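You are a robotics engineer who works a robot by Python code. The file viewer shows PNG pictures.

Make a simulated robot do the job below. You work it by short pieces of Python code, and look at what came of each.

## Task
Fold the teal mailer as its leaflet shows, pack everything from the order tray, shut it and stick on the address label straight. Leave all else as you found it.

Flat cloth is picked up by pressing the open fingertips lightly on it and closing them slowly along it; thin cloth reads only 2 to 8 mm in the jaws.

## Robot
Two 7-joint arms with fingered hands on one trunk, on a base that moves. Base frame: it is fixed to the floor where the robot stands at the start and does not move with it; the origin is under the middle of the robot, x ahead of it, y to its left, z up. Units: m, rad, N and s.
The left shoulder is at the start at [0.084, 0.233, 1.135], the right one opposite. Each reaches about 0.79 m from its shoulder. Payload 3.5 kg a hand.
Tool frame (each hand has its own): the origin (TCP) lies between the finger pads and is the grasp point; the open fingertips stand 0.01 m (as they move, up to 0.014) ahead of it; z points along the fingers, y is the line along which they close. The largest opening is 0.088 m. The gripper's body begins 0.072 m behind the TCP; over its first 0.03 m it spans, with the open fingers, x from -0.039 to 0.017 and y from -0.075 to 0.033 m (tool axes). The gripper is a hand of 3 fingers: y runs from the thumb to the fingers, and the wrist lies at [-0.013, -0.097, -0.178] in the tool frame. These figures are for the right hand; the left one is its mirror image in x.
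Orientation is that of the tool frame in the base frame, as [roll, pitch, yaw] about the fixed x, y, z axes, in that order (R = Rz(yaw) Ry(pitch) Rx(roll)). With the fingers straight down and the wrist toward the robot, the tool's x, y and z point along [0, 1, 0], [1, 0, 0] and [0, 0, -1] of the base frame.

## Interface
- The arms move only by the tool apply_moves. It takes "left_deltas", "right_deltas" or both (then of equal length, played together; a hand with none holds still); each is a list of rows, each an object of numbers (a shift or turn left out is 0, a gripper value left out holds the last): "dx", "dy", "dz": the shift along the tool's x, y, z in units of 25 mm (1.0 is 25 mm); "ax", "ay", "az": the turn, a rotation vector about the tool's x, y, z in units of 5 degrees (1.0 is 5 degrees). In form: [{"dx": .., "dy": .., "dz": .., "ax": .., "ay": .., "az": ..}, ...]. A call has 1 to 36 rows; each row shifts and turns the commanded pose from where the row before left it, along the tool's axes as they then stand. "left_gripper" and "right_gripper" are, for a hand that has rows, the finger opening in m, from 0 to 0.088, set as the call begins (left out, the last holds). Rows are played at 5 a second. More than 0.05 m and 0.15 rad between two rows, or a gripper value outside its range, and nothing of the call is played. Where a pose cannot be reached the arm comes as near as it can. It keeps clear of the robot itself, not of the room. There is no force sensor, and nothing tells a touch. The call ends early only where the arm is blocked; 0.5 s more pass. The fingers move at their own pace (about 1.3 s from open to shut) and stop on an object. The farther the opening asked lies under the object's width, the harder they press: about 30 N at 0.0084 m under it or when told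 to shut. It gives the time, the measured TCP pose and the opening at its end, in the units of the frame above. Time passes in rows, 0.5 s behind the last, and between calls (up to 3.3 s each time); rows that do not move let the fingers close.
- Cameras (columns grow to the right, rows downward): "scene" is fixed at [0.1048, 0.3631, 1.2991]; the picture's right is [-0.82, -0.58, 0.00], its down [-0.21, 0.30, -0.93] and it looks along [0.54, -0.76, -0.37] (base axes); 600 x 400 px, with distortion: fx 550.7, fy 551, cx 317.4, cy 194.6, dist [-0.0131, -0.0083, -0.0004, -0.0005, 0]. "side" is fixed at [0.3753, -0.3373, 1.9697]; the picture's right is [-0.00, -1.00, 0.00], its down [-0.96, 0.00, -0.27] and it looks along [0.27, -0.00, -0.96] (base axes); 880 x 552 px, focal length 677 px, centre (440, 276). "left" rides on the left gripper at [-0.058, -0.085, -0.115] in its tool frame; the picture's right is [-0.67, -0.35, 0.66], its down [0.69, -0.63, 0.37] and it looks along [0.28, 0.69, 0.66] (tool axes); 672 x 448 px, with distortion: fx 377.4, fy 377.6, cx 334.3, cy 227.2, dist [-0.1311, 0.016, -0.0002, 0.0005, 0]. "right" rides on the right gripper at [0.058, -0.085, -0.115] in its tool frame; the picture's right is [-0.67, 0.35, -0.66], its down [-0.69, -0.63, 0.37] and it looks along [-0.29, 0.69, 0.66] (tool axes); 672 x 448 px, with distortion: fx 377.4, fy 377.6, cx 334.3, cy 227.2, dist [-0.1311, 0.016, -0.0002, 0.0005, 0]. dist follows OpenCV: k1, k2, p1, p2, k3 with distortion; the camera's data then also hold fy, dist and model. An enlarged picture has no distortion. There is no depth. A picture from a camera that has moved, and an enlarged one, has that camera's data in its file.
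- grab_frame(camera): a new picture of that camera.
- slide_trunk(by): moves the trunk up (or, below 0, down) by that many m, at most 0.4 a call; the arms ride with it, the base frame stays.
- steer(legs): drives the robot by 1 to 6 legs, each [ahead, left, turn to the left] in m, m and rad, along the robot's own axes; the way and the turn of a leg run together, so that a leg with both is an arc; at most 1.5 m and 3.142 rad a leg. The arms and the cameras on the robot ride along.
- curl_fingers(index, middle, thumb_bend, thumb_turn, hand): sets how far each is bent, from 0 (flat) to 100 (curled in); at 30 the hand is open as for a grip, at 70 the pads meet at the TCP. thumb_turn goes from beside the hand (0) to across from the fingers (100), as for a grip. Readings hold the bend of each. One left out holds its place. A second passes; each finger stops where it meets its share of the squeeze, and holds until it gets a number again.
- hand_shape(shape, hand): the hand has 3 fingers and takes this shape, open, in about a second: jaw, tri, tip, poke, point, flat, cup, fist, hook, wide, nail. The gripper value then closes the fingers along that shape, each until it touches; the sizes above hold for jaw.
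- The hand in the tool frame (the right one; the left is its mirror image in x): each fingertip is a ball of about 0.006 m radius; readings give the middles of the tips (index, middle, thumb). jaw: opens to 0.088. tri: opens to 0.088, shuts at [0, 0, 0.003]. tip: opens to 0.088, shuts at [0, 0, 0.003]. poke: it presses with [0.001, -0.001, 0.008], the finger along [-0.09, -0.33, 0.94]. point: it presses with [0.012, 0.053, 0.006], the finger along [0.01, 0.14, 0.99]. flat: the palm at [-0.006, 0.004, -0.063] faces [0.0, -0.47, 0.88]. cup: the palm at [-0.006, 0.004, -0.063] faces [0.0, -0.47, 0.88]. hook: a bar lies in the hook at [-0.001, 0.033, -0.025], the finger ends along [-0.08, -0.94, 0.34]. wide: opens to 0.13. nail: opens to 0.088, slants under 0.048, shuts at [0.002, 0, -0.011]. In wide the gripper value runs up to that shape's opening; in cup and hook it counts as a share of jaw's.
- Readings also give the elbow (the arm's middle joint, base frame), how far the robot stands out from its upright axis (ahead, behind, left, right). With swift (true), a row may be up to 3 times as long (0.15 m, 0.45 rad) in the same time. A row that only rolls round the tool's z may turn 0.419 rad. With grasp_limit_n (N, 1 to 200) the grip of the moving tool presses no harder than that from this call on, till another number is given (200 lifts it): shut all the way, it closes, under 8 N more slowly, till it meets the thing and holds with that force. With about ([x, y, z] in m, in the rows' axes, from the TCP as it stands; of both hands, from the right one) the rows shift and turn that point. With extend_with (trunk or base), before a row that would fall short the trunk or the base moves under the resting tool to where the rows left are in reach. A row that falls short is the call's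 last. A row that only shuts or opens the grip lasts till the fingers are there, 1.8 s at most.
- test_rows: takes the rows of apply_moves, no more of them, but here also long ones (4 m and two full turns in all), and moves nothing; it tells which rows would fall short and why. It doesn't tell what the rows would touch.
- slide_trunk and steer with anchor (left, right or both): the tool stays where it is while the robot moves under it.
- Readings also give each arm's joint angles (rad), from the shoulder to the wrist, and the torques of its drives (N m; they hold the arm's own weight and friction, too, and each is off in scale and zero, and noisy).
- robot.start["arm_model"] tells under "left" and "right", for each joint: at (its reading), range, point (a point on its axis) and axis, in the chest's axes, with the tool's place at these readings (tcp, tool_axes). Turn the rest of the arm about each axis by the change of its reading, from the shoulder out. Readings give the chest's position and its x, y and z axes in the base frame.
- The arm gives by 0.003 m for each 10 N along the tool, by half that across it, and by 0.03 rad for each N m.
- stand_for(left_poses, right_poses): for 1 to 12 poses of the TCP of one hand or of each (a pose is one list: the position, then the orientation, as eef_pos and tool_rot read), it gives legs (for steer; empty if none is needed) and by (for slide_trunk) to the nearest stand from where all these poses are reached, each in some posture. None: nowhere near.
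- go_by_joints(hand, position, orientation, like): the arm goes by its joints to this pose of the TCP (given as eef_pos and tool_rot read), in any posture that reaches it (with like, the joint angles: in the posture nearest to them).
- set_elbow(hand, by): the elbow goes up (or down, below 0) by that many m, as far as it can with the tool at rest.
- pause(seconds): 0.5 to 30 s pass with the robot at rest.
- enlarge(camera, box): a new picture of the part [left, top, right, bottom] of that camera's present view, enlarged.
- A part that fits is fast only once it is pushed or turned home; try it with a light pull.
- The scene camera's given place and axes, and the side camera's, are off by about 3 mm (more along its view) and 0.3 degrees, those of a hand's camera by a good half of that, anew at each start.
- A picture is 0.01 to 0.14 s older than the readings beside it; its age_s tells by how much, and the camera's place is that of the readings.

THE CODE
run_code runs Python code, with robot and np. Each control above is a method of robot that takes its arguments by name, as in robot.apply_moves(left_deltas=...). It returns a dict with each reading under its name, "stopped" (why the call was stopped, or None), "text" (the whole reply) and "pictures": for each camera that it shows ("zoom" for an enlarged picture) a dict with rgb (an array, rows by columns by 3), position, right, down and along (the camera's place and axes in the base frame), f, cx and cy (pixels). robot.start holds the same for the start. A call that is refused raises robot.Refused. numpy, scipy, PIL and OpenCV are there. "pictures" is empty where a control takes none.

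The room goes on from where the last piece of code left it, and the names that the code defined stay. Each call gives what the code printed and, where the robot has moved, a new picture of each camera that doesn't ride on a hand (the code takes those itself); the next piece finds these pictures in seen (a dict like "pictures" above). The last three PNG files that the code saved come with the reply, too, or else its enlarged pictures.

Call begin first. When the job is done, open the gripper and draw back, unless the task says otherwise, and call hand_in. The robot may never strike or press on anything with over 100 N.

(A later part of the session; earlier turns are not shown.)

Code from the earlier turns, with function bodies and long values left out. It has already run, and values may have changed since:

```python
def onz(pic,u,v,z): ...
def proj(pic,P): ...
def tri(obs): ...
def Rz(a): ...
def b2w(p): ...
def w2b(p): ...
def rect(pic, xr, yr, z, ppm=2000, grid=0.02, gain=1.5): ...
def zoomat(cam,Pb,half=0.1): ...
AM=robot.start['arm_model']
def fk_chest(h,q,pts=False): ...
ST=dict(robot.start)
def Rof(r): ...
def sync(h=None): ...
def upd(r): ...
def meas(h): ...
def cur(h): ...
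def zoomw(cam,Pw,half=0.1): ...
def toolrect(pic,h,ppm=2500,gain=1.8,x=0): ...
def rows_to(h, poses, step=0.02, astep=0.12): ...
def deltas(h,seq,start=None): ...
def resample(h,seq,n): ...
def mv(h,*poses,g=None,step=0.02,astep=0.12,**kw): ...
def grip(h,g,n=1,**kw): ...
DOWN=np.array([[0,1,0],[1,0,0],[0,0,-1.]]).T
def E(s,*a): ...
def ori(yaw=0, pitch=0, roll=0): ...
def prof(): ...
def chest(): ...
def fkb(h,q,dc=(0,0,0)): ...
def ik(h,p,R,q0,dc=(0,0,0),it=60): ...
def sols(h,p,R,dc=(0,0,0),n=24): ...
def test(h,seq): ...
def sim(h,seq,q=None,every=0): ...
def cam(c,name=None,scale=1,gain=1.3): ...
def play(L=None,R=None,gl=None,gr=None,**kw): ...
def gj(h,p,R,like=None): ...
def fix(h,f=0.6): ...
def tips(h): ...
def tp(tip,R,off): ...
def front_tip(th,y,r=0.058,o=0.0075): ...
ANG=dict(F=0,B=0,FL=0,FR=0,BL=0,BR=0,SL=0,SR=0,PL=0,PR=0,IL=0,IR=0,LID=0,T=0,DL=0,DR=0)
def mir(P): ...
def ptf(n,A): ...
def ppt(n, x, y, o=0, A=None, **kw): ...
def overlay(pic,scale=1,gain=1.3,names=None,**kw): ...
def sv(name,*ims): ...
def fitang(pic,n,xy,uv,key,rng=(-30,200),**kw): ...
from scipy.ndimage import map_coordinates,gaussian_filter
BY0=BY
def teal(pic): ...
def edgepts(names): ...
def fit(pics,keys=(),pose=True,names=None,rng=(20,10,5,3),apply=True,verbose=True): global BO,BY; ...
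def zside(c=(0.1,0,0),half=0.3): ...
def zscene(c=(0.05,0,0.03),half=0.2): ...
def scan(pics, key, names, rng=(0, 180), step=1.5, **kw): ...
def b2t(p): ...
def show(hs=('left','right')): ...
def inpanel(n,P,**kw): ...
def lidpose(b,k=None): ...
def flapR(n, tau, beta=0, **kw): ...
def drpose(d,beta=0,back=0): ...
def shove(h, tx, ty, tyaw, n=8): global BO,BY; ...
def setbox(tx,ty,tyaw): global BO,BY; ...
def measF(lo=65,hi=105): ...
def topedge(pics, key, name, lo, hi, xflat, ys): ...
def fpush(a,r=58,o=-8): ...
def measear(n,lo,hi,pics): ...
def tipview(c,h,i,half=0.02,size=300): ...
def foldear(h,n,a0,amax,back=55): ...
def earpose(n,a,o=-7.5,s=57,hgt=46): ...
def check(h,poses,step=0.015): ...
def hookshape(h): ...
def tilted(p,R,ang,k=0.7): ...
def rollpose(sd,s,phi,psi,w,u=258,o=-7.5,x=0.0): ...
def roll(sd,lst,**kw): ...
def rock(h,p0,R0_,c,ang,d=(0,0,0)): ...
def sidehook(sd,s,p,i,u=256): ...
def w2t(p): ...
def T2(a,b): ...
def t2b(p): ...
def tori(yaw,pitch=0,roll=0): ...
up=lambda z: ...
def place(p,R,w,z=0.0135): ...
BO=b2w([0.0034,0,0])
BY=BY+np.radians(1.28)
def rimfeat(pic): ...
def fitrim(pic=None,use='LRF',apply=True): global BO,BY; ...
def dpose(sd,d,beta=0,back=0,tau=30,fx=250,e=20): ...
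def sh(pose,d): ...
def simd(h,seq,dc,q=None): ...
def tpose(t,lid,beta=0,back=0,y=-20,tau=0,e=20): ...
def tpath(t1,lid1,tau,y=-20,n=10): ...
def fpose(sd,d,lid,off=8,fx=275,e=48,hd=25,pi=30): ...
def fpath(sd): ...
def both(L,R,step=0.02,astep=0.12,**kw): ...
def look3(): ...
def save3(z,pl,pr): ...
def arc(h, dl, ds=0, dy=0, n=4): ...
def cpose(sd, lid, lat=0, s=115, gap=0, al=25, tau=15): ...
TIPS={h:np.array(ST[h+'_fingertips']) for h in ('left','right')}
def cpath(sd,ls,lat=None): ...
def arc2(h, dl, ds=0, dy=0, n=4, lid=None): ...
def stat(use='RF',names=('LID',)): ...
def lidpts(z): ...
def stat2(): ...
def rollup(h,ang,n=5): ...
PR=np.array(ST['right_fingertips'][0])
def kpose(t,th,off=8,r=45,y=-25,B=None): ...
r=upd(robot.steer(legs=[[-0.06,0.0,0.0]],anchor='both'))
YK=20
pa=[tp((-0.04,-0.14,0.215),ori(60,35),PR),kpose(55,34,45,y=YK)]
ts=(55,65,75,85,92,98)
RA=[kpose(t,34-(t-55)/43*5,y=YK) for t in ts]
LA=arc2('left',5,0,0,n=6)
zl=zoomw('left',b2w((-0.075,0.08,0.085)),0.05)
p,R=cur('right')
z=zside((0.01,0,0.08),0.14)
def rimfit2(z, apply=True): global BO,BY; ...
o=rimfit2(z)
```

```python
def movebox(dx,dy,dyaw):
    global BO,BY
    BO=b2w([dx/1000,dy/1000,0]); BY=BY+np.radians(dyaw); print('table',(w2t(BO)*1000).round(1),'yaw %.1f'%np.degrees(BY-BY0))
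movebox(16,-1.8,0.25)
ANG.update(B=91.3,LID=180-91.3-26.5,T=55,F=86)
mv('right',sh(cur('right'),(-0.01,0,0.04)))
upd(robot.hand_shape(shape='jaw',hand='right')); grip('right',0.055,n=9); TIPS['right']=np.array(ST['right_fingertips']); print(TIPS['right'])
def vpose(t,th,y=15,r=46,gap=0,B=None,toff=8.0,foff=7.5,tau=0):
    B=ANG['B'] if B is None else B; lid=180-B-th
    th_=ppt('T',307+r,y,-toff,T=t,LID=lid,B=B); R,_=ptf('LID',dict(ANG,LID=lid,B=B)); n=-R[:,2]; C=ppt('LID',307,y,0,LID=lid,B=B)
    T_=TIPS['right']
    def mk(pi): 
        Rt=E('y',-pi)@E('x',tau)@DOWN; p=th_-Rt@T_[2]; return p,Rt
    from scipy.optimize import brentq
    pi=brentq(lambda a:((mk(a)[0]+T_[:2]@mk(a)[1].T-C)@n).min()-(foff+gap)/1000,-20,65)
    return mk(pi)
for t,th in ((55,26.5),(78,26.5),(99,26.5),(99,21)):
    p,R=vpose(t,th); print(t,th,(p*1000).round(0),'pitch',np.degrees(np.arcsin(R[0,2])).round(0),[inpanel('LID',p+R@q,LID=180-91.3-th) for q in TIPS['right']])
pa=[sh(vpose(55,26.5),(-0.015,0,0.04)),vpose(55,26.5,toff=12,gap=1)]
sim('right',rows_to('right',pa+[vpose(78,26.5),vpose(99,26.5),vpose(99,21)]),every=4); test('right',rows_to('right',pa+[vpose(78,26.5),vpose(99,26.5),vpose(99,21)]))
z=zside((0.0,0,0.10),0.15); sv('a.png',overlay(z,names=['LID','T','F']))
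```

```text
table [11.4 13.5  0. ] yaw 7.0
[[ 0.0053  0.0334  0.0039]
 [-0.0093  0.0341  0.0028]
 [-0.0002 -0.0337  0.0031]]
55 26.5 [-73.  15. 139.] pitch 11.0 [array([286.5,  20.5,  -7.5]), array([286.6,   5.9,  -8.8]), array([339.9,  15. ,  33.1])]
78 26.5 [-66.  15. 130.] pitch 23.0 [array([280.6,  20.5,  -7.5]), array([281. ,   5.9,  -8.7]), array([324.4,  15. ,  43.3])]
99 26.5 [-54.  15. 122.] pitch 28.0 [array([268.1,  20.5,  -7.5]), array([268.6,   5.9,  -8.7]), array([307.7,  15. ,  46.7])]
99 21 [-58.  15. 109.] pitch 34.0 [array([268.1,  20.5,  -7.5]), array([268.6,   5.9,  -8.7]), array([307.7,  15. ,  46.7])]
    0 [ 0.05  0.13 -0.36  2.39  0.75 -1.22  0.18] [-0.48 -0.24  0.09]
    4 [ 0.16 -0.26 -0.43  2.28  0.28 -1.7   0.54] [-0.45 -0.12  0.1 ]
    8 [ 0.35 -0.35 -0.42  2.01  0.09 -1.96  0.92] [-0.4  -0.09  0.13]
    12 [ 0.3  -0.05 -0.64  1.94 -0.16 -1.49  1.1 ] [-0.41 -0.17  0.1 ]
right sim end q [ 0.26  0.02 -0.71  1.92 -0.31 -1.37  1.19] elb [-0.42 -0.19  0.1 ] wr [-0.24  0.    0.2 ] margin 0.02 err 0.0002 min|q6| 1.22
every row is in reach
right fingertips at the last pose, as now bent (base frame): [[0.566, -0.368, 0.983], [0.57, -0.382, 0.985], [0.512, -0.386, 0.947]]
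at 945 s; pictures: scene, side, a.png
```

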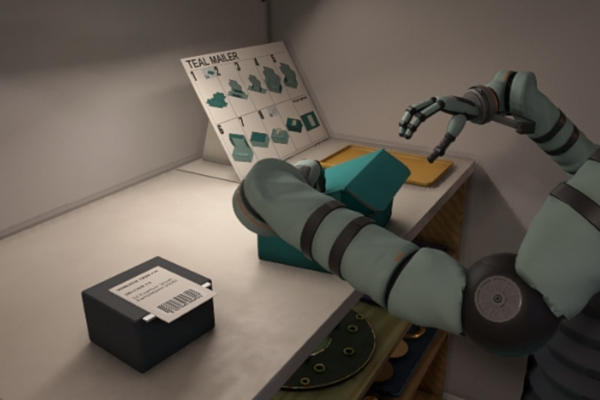

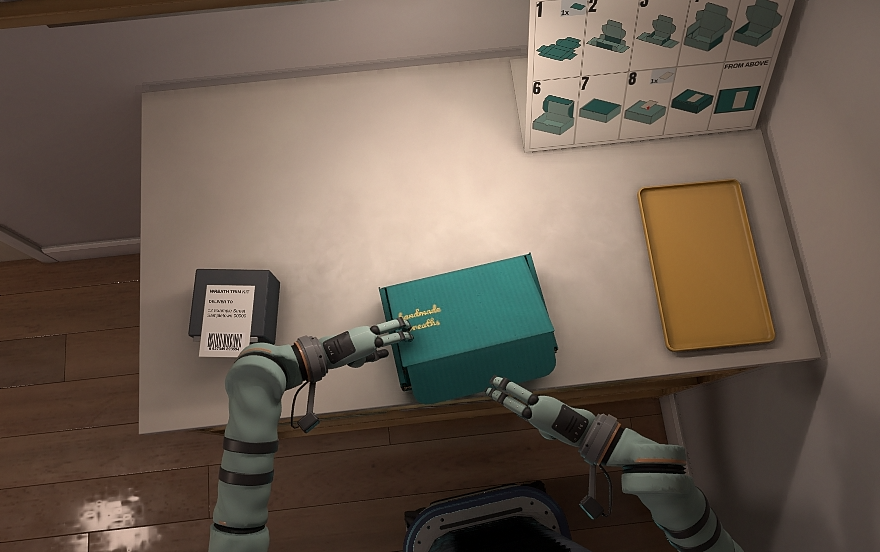

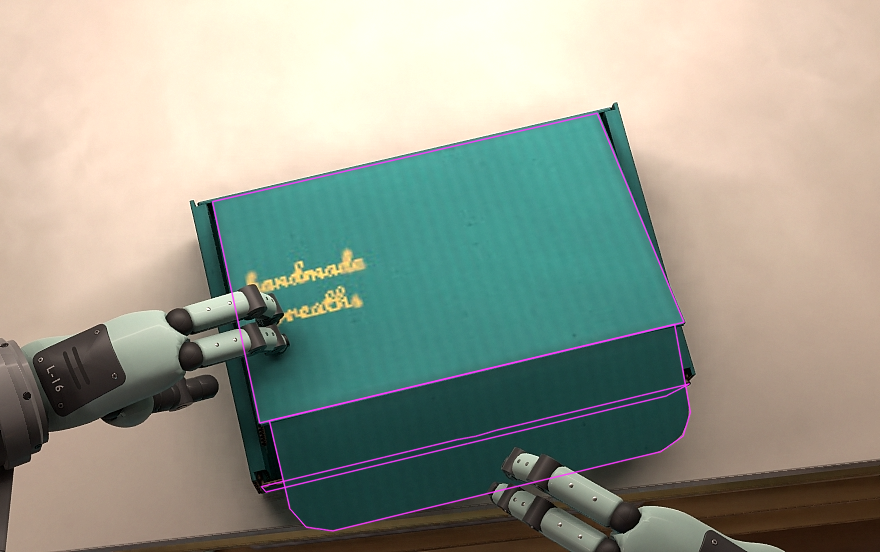

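```python
YV=15; TV=20
RS=ori(-45,0)
pr_=[sh(vpose(55,27,y=YV,tau=TV),(-0.015,0,0.04)),vpose(55,27,y=YV,tau=TV,toff=12),vpose(78,27,y=YV,tau=TV),vpose(99,27,y=YV,tau=TV),vpose(99,21,y=YV,tau=TV)]
pl_=[sh(cur('left'),(0.01,0.01,0.04)),((0.08,0.08,0.16),ori(-55,5)),((0.105,0.015,0.12),RS),((0.105,0.015,0.058),RS)]
for dc in [(0,0,0),(0.04,0,0),(0.06,0,0)]:
    for h,pa in (('right',pr_),('left',pl_)):
        q=np.array(ST[h+'_joint angles']); rg=np.array(AM[h]['range']); m=9; m6=9; we=0
        for i,(p,R) in enumerate(rows_to(h,pa)):
            q,e,P=ik(h,p,R,q,dc=np.array(dc)); m=min(m,np.minimum(q-rg[:,0],rg[:,1]-q).min()); m6=min(m6,abs(q[5])); we=max(we,e)
        print(h,dc,q.round(2),'elb',P[3].round(2),'wr',P[5].round(3),'m %.2f e %.4f m6 %.2f'%(m,we,m6))
for p,R in pr_[1:]: print([inpanel('LID',p+R@q) for q in TIPS['right']])
```

```text
right (0, 0, 0) [ 0.08 -0.04 -0.48  1.99 -0.05 -0.9   0.78] elb [-0.47 -0.18  0.09] wr [-0.23  -0.059  0.189] m 0.02 e 0.0002 m6 0.90
left (0, 0, 0) [ 1.18  0.16 -0.77  0.66  1.3  -1.01  0.02] elb [-0.2   0.23  0.28] wr [0.045 0.093 0.236] m 0.56 e 0.0002 m6 1.01
right (0.04, 0, 0) [-0.01  0.02 -0.58  2.1  -0.12 -0.93  0.86] elb [-0.46 -0.2   0.08] wr [-0.23  -0.059  0.189] m 0.02 e 0.0017 m6 0.93
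left (0.04, 0, 0) [ 1.04  0.27 -0.79  1.03  1.19 -1.13  0.28] elb [-0.18  0.28  0.24] wr [0.045 0.093 0.236] m 0.67 e 0.0001 m6 1.13
right (0.06, 0, 0) [-0.06  0.04 -0.62  2.16 -0.16 -0.94  0.89] elb [-0.45 -0.2   0.08] wr [-0.23  -0.059  0.189] m 0.02 e 0.0285 m6 0.94
left (0.06, 0, 0) [ 0.99  0.3  -0.8   1.17  1.15 -1.18  0.38] elb [-0.16  0.29  0.23] wr [0.045 0.093 0.236] m 0.70 e 0.0001 m6 1.18
[array([290. ,  20.4, -11.5]), array([287.1,   6.3,  -8.7]), array([343.5,  15. ,  29.1])]
[array([282.9,  20.4, -10.6]), array([279.4,   6.3,  -8.6]), array([324.8,  15. ,  41.8])]
[array([270.4,  20.4, -10.2]), array([266.8,   6.3,  -8.5]), array([308.1,  15. ,  45.3])]
[array([270.8,  20.4,   2.2]), array([267. ,   6.3,   3.5]), array([302.5,  15. ,  61.3])]
at 945 s; pictures: none, as the robot has not moved
```

```python
fix('right')
check('right',pr_)
mv('right',pr_[0]); fix('right'); mv('right',vpose(55,28,y=YV,tau=TV,toff=11),step=0.008)
grip('left',0.04)
check('left',pl_)
mv('left',pl_[0],step=0.008)
mv('left',*pl_[1:3],g=0.0,grasp_limit_n=20); fix('left')
show()
z=zside((0.0,0,0.10),0.17); sv('a.png',overlay(z,names=['LID','T','F']))
z2=zoomat('scene',(0.0,0,0.10),0.14); sv('c.png',overlay(z2,gain=1.7,names=['LID','T','F']))
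sv('b.png',overlay(cam('left'),gain=1.8,names=['LID','T','B']),overlay(cam('right'),gain=1.8,names=['LID','T','F']))
print((tips('left')*1000).round(1))
```

```text
left p [106.   16.5 119.8] err [ 0.4  0.6 -0.1] w 0.0 elbT [-0.21  0.24  0.29] q [ 1.2   0.26 -0.75  0.89  1.32 -1.2   0.22]
right p [-72.6  12.8 146.6] err [-0.3 -1.3  1.3] w 0.0573 elbT [-0.3  -0.27  0.13] q [ 0.48  0.19 -0.56  2.09  0.64 -1.8   1.46]
[[101.9  13.7 117.6]
 [114.   23.  117.7]
 [107.1  17.5 120. ]]
at 955 s; pictures: scene, side, a.png, c.png, b.png
```

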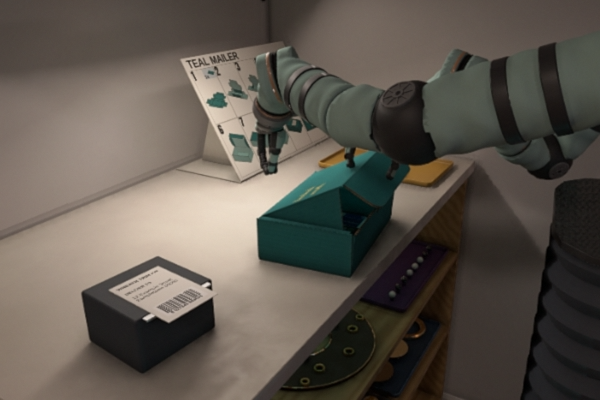

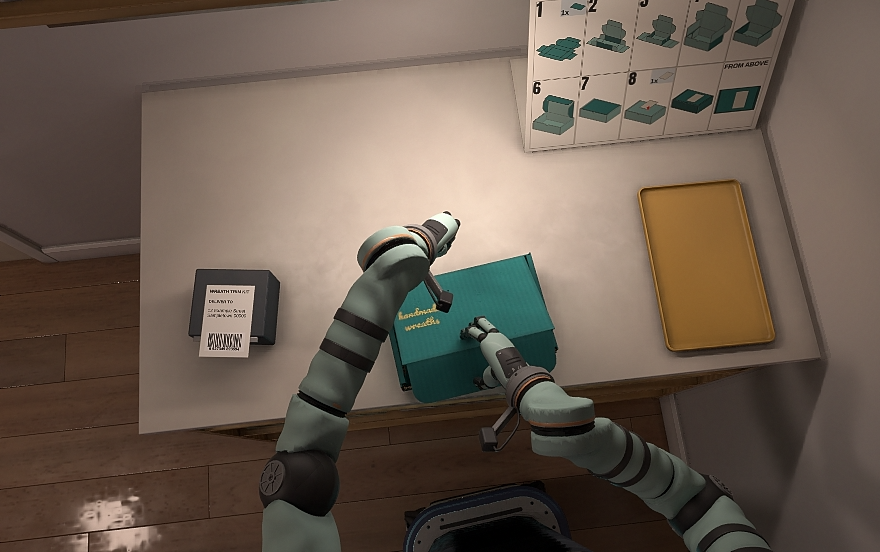

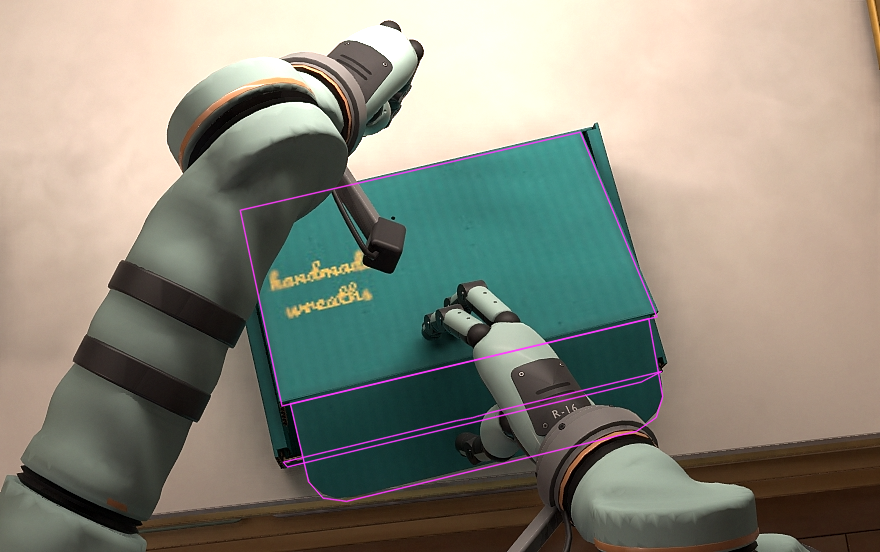

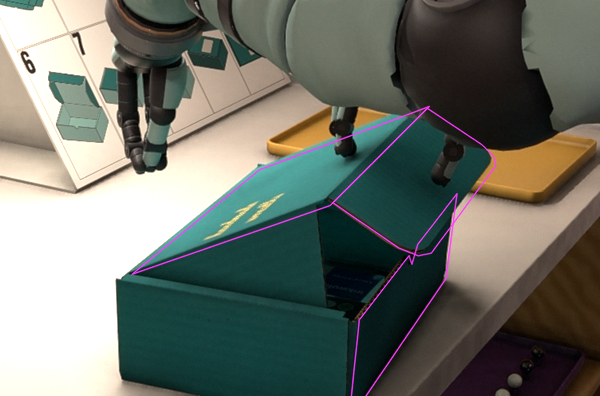

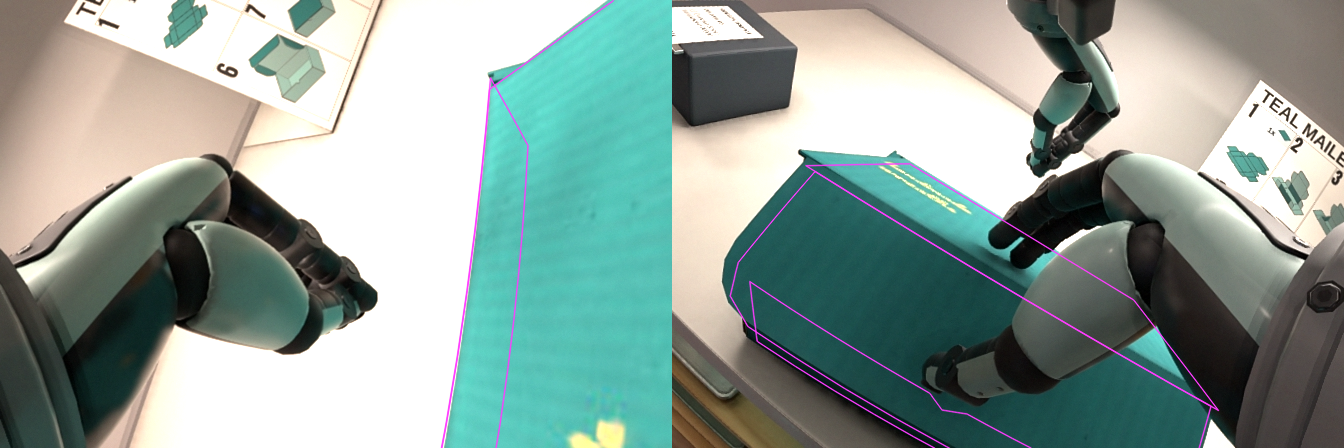

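```python
r=upd(robot.steer(legs=[[0.035,0.02,0.0]],anchor='both')); print(r['stopped']); show(); sync(); print(chest()[1])
RS=ori(-65,3)
pa=[((0.102,0.024,0.115),RS),((0.100,0.024,0.058),RS),((0.093,0.024,0.058),RS)]
check('left',pa); mv('left',pa[0]); fix('left'); mv('left',*pa[1:],step=0.008)
show(); print((tips('left')*1000).round(1))
ANG['LID']=180-91.3-28.5
z=zside((0.0,0,0.10),0.17); sv('a.png',overlay(z,names=['LID','T','F']))
z2=zoomat('scene',(0.0,0,0.10),0.14); sv('c.png',overlay(z2,gain=1.7,names=['LID','T','F']))
sv('b.png',overlay(cam('left'),gain=1.8,names=['LID','T','B']),overlay(cam('right'),gain=1.8,names=['LID','T','F']))
```

```text
None
left p [104.5  17.1 120.4] err [-1.1  1.2  0.5] w 0.0 elbT [-0.19  0.28  0.27] q [ 1.13  0.29 -0.79  1.11  1.25 -1.27  0.42]
right p [-73.3  13.2 146.3] err [-1.  -0.9  1. ] w 0.0573 elbT [-0.3  -0.26  0.11] q [ 0.38  0.22 -0.56  2.24  0.65 -1.87  1.47]
[-0.5025  0.0511  0.3885]
left p [92.8 24.4 58. ] err [-0.2  0.4  0. ] w 0.0 elbT [-0.2   0.28  0.24] q [ 1.04  0.24 -0.72  0.93  1.48 -1.15 -0.26]
right p [-72.6  13.5 146.2] err [ 0.7  0.3 -0.1] w 0.0572 elbT [-0.3  -0.26  0.12] q [ 0.38  0.22 -0.56  2.23  0.65 -1.87  1.47]
[[ 87.5  23.9  55.5]
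 [102.8  29.1  55.9]
 [ 95.1  23.7  57.5]]
at 960 s; pictures: scene, side, a.png, c.png, b.png
```

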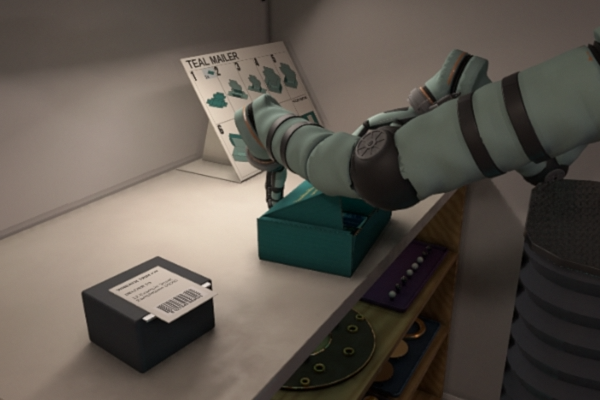

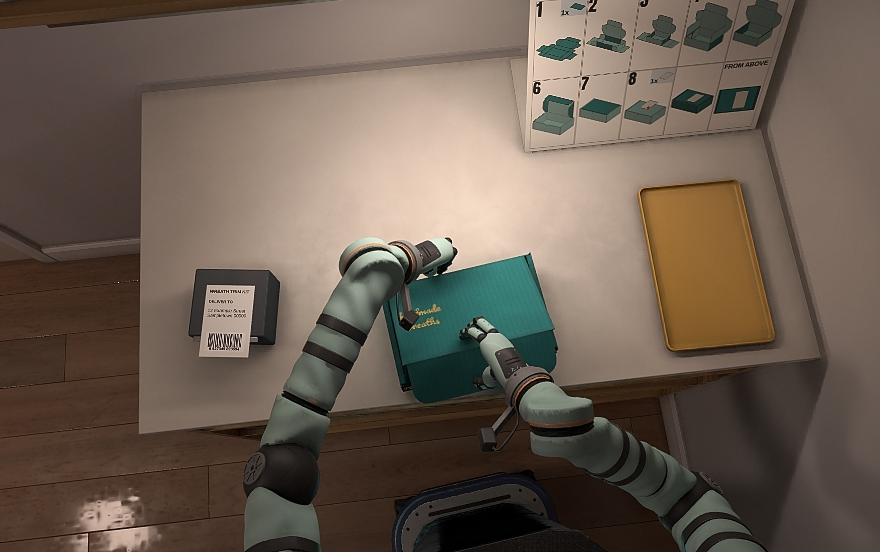

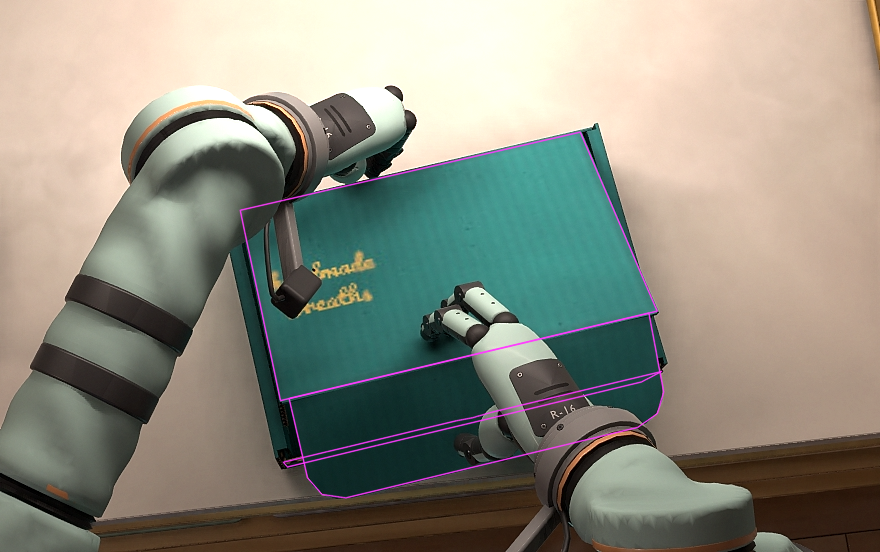

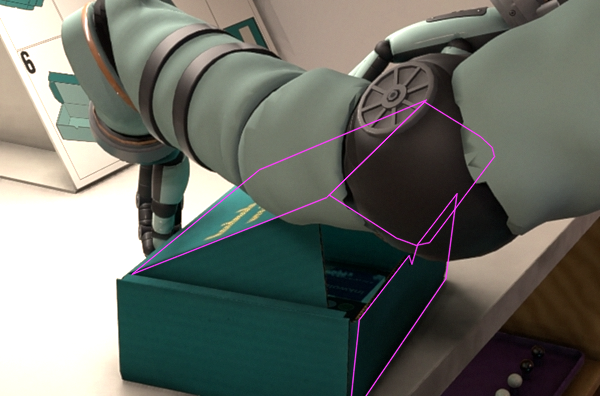

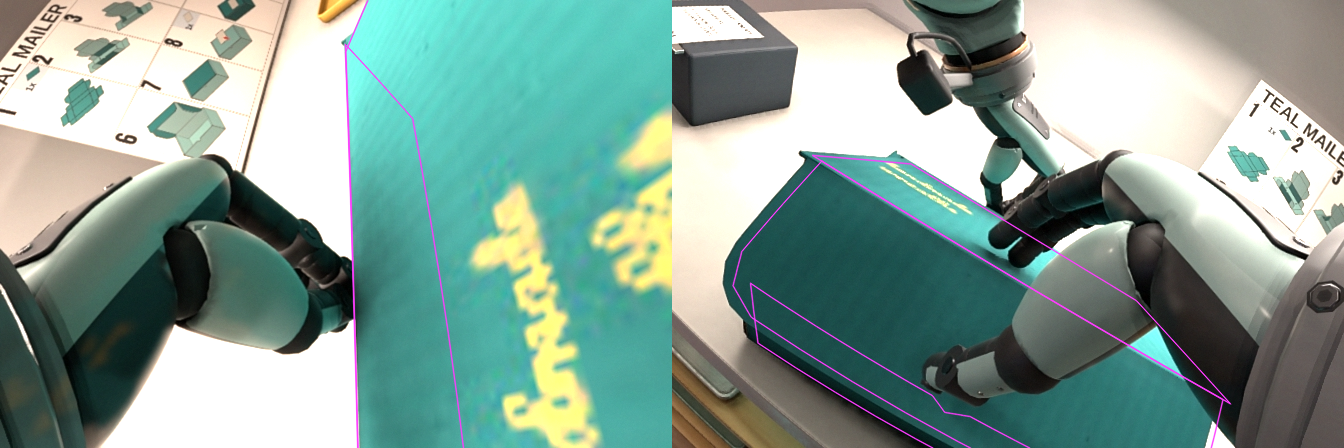

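```python
mv('left',((0.091,0.024,0.058),RS))
pa=[vpose(t,27.5,y=YV,tau=TV) for t in (58,66,74,82,90,97)]
check('right',pa); mv('right',*pa,step=0.005,astep=0.05)
ANG['LID']=180-91.3-27.5; ANG['T']=97
def stat3():
    show(); print((tips('right')*1000).round(1),inpanel('T',tips('right')[2]))
    z=zside((-0.02,0,0.09),0.13); sv('a.png',overlay(z,gain=1.6,names=['LID','T','F']))
    z2=zoomat('scene',(-0.07,0.1,0.08),0.07); pr=cam('right')
    sv('b.png',np.clip(z2['rgb']*2.2,0,255).astype(np.uint8),np.clip(pr['rgb']*1.8,0,255).astype(np.uint8))
    zr=zoomw('right',b2w((-0.08,0.07,0.078)),0.05); sv('c.png',np.clip(zr['rgb']*2.5,0,255).astype(np.uint8))
    return z
z=stat3()
```

```text
left p [92.  24.7 57.2] err [ 1.   0.7 -0.8] w 0.0 elbT [-0.2   0.28  0.25] q [ 1.04  0.24 -0.72  0.94  1.48 -1.15 -0.25]
right p [-55.2  14.4 123.9] err [-0.3  0.2 -1. ] w 0.056 elbT [-0.32 -0.31  0.11] q [ 0.3   0.38 -0.74  2.18  0.13 -1.33  1.43]
[[-24.7  20.7 137.7]
 [-23.6   7.4 133.6]
 [-86.8  15.8 105.8]] [354.9  15.8 -11. ]
at 963 s; pictures: scene, side, a.png, b.png, c.png
```

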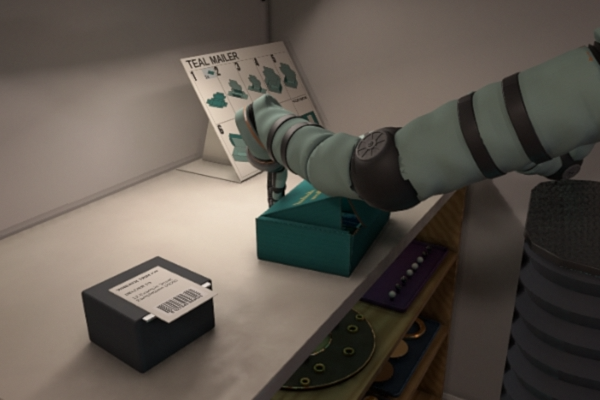

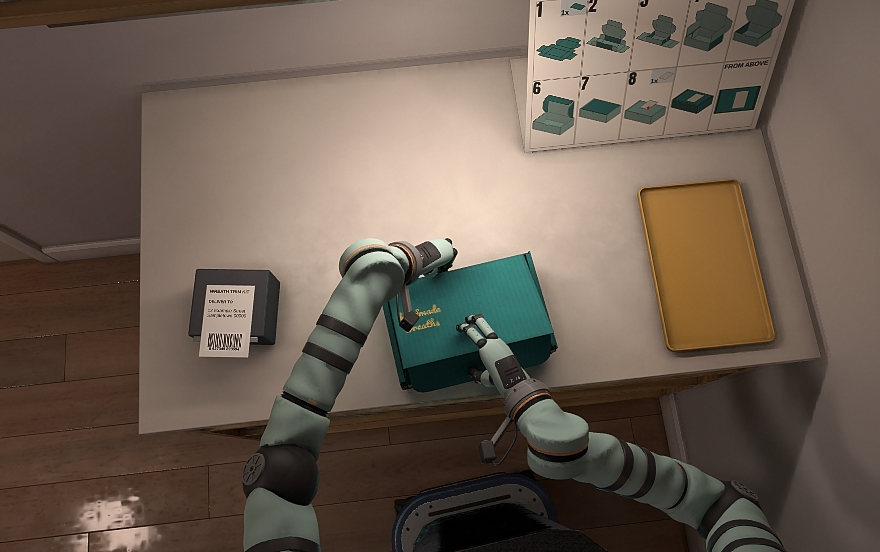

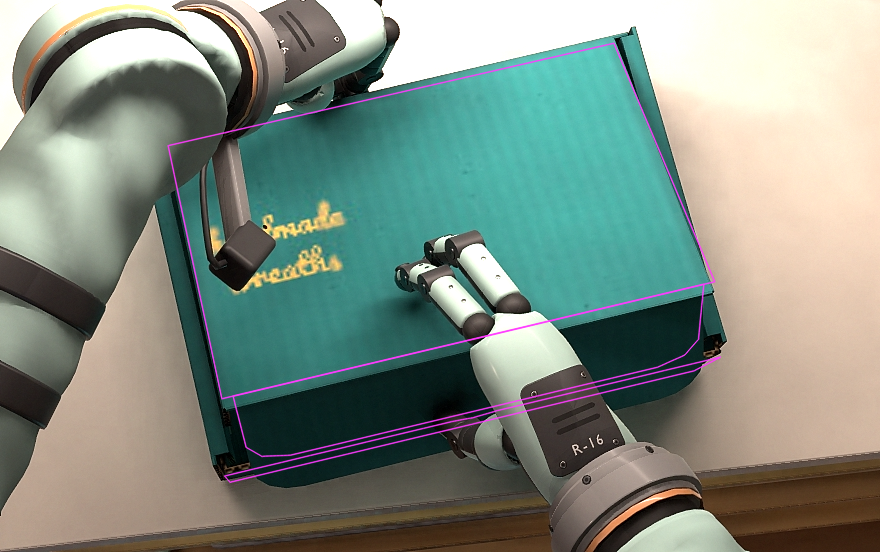

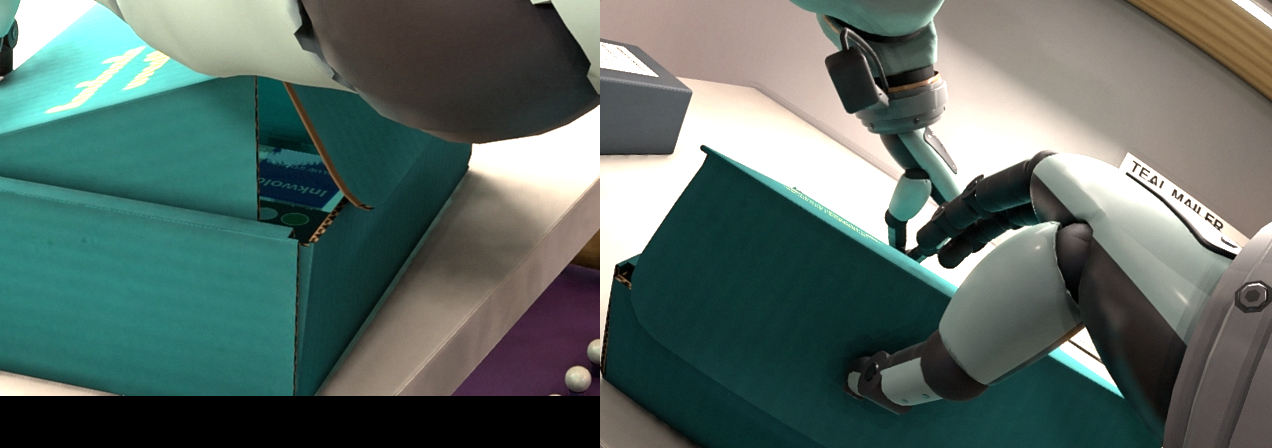

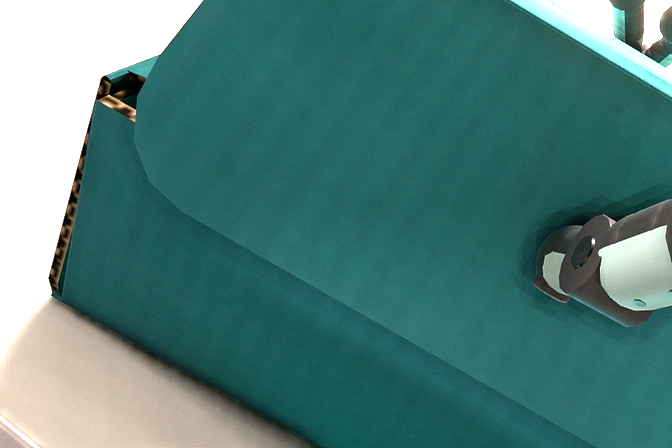

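```python
z=zside((0.0,0,0.08),0.14)
sv('a.png',rect(z,(-0.12,0.11),(-0.15,0.15),0.0765,ppm=3500,gain=1.8))
z2=zoomat('scene',(-0.03,0.11,0.09),0.09); pr=cam('right')
ims=[overlay(z2,gain=2.0,names=['LID','T','F','DL','SL'],LID=180-89.5-th,B=89.5,T=t) for th,t in ((24,86),)]
sv('b.png',ims[0],overlay(pr,gain=1.8,names=['LID','T','F'],LID=180-89.5-24,B=89.5,T=86))
print(ST['right_fingertips'],ST['right_bend'])
```

```text
[[0.0053, 0.0334, 0.0039], [-0.0086, 0.0325, 0.0033], [0.0009, -0.0364, 0.0018]] [45.0, 45.0, 45.0, 98.0]
at 963 s; pictures: a.png, b.png
```

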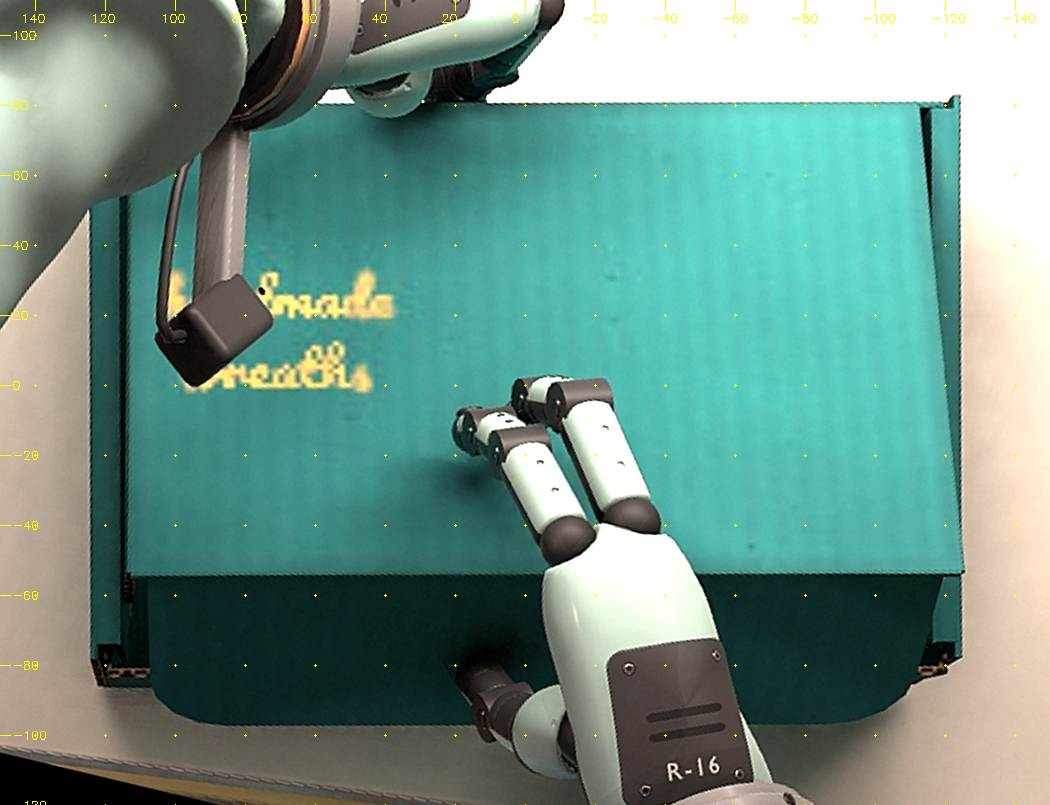

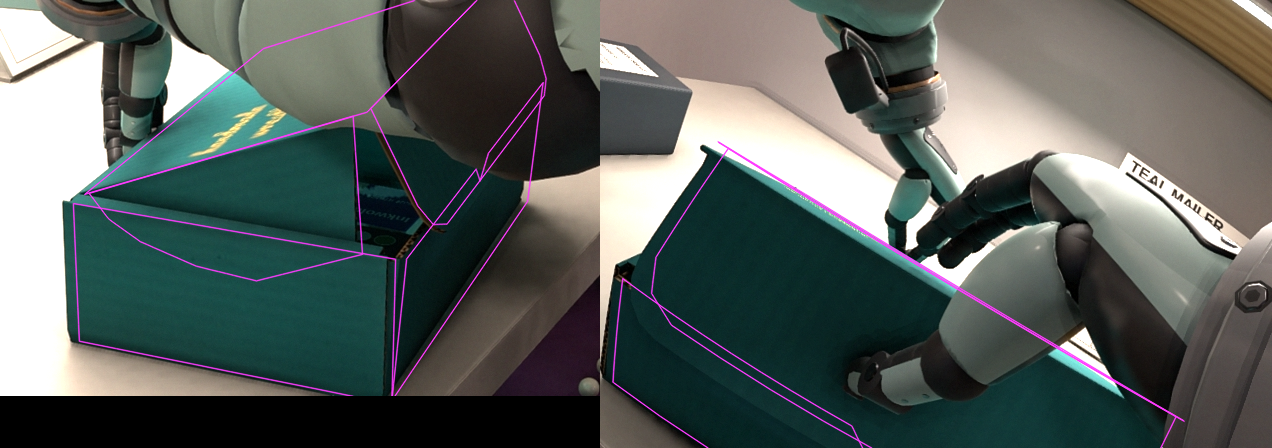

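```python
movebox(2.3,0,0)
pa=[vpose(85,27,y=YV,tau=TV,toff=2,r=41,gap=2),vpose(87,30,y=YV,tau=TV,toff=2,r=41,gap=2),vpose(92,30,y=YV,tau=TV,toff=2,r=42,gap=2)]
print((cur('right')[0]*1000).round(1),[(p*1000).round(1) for p,R in pa])
check('right',pa); mv('right',*pa,step=0.004,astep=0.04)
def meas4():
    show(['right']); print((tips('right')*1000).round(1))
    z=zside((0.0,0,0.08),0.14)
    sv('a.png',rect(z,(-0.12,0.11),(-0.15,0.15),0.0765,ppm=3500,gain=1.8))
    z2=zoomat('scene',(-0.07,0.1,0.08),0.06); pr=cam('right')
    sv('b.png',np.clip(z2['rgb']*2.2,0,255).astype(np.uint8),np.clip(pr['rgb']*1.8,0,255).astype(np.uint8))
    return z
z=meas4()
```

```text
table [13.7 13.8  0. ] yaw 7.0
[-57.2  14.1 124.9] [array([-53.9,  14.1, 127.9]), array([-49.9,  14.1, 133.9]), array([-47.8,  14.1, 131.9])]
right p [-51.1  15.2 128.8] err [-3.3  1.1 -3.1] w 0.0552 elbT [-0.3  -0.3   0.12] q [ 0.37  0.35 -0.68  2.17  0.34 -1.47  1.42]
[[-19.3  21.6 139.2]
 [-17.5   7.8 135.9]
 [-81.6  15.9 114.2]]
at 965 s; pictures: scene, side, a.png, b.png
```

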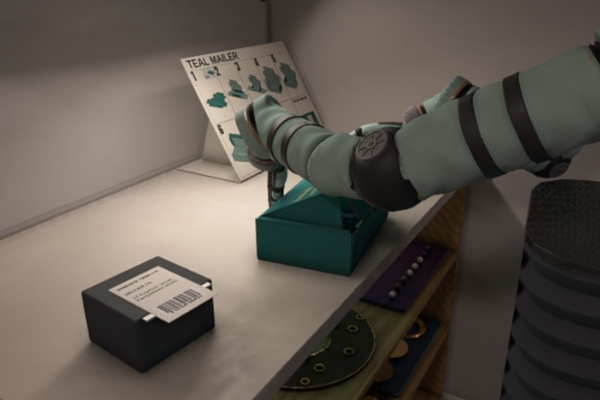

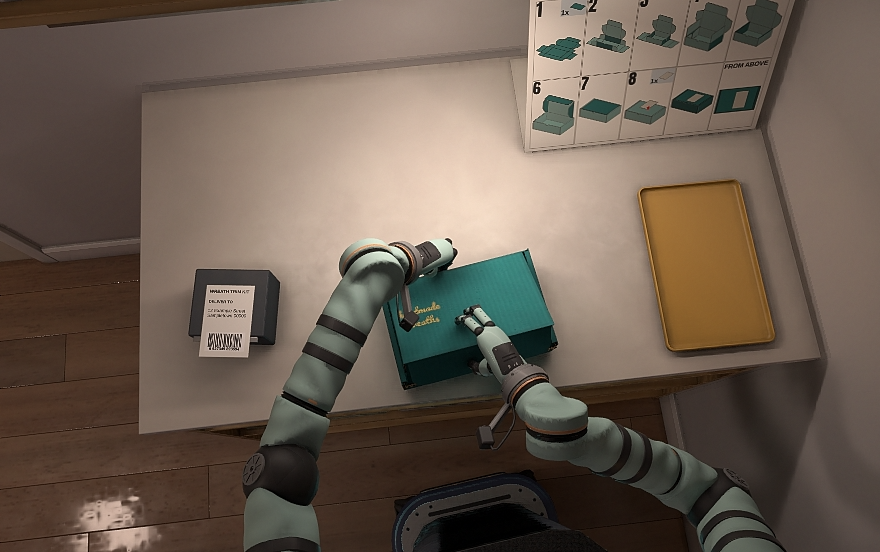

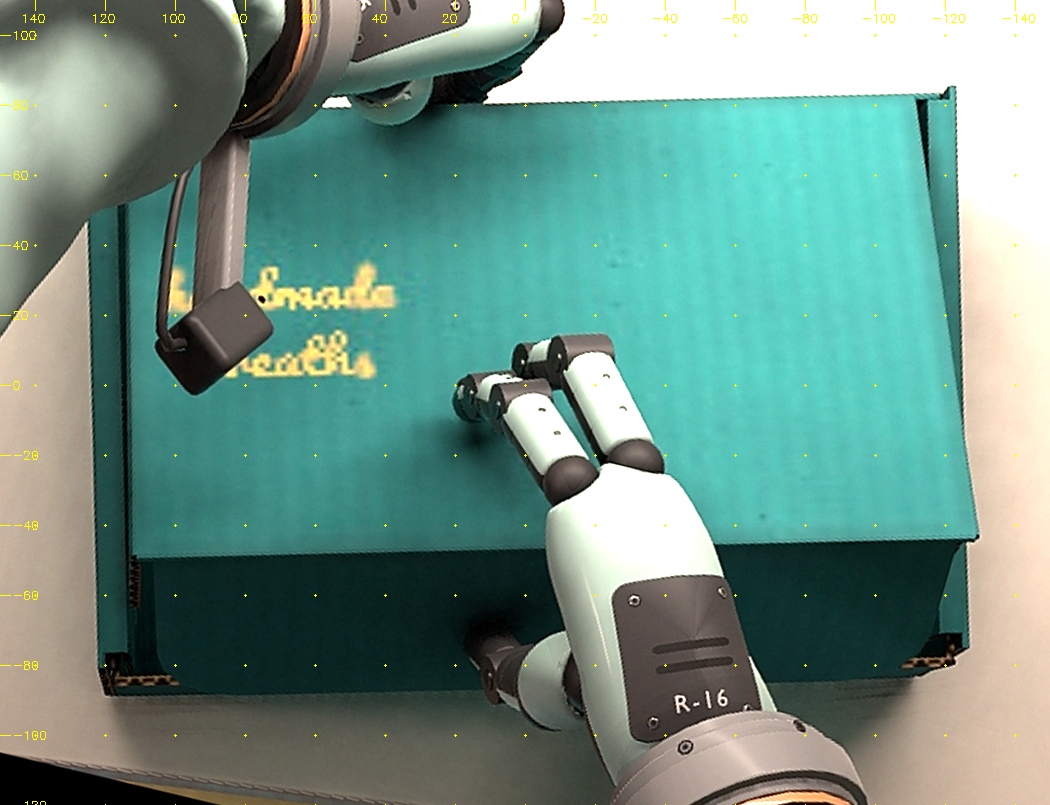

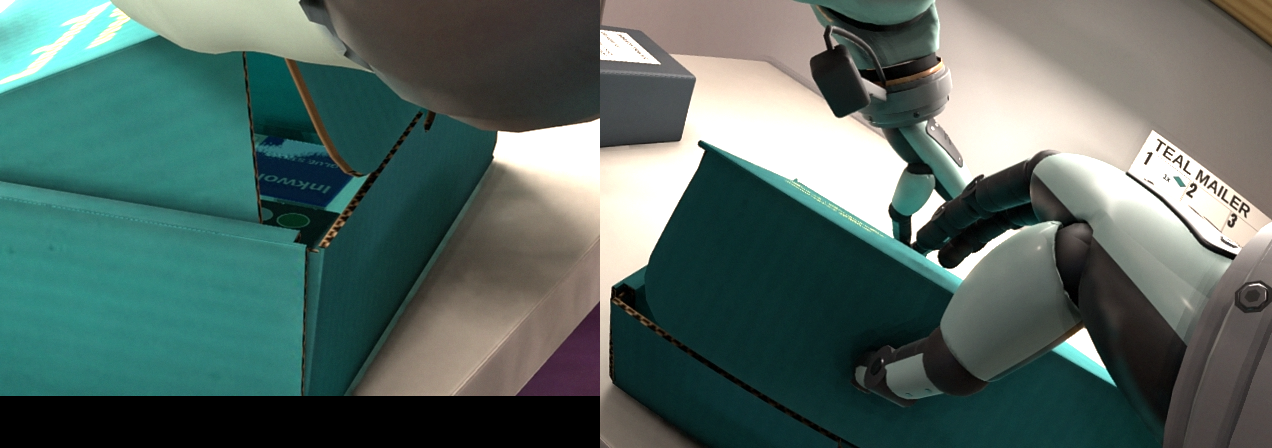

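```python
movebox(0.3,-0.5,1.3)
p,R=cur('right'); mv('right',(p+[0.0066,0.002,-0.0022],R),step=0.0035)
z=meas4()
```

```text
table [14.  13.3  0. ] yaw 8.3
right p [-43.2  17.1 128.8] err [-2.1 -0.6 -0.9] w 0.0538 elbT [-0.3  -0.29  0.12] q [ 0.38  0.34 -0.68  2.14  0.34 -1.46  1.41]
[[-11.3  22.8 139.2]
 [ -9.8   8.9 136. ]
 [-74.3  18.5 114.7]]
at 966 s; pictures: scene, side, a.png, b.png
```

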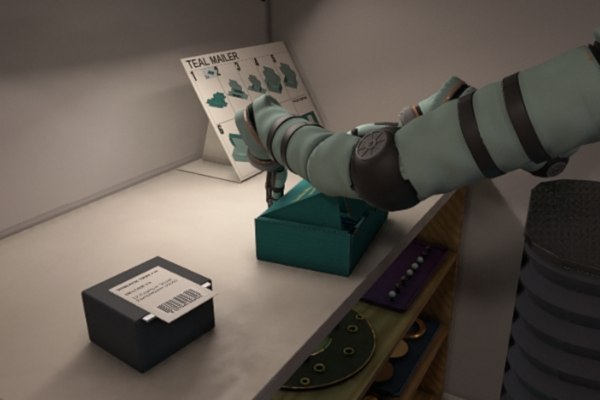

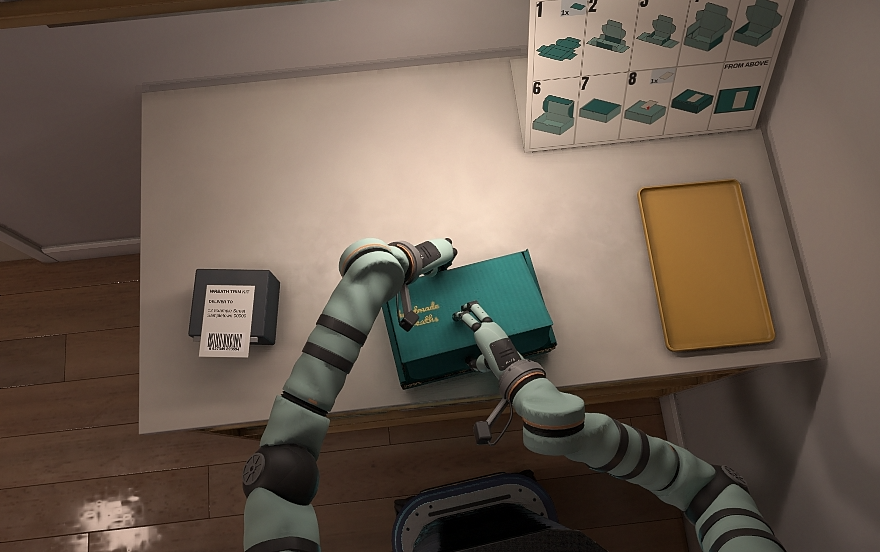

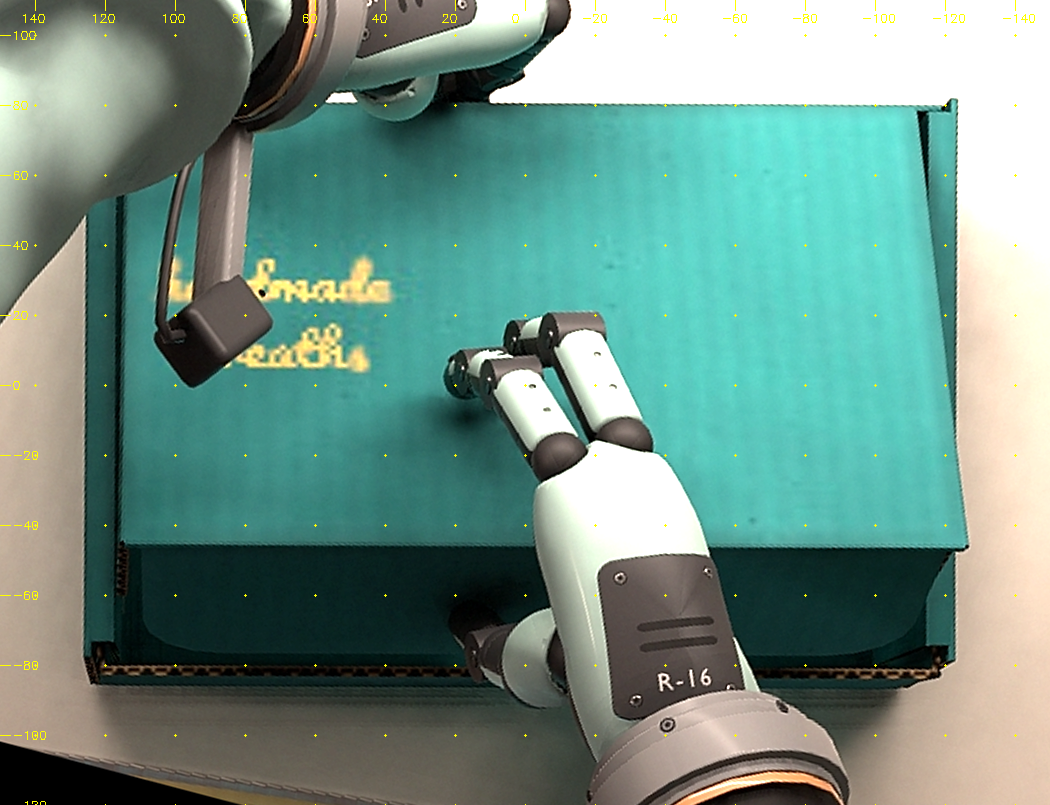

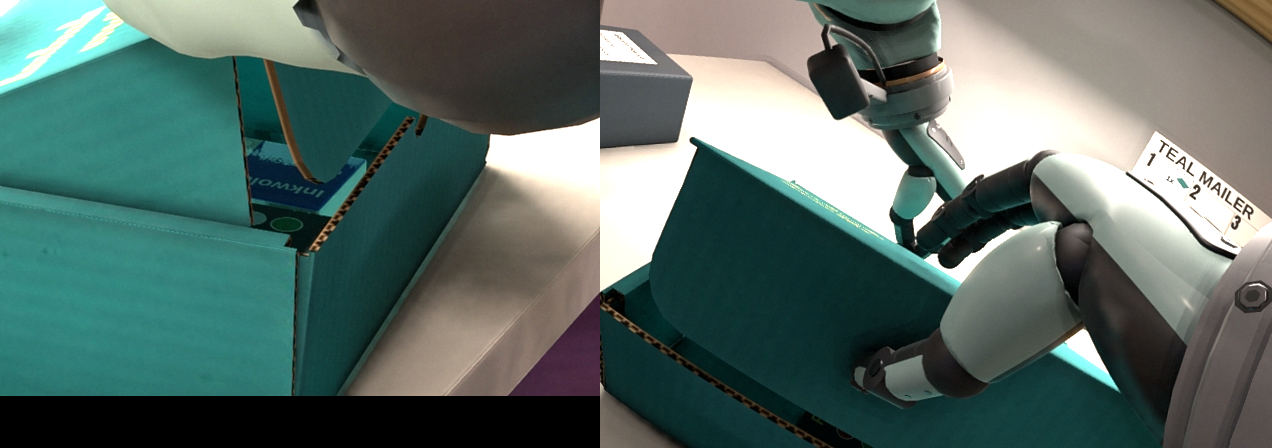

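```python
ANG.update(B=90.5,LID=180-90.5-28,T=100)
pa=arc2('right',6,-0.001,0,n=4)
check('right',pa); mv('right',*pa,step=0.005)
ANG['LID']+=6
z=meas4()
```

```text
right p [-47.4  18.6 114.8] err [-2.2  0.9 -1.7] w 0.0549 elbT [-0.32 -0.31  0.12] q [ 0.32  0.38 -0.74  2.13  0.12 -1.28  1.43]
[[-16.7  24.3 128.5]
 [-14.9  10.4 125.3]
 [-75.2  20.8  97.4]]
at 967 s; pictures: scene, side, a.png, b.png
```

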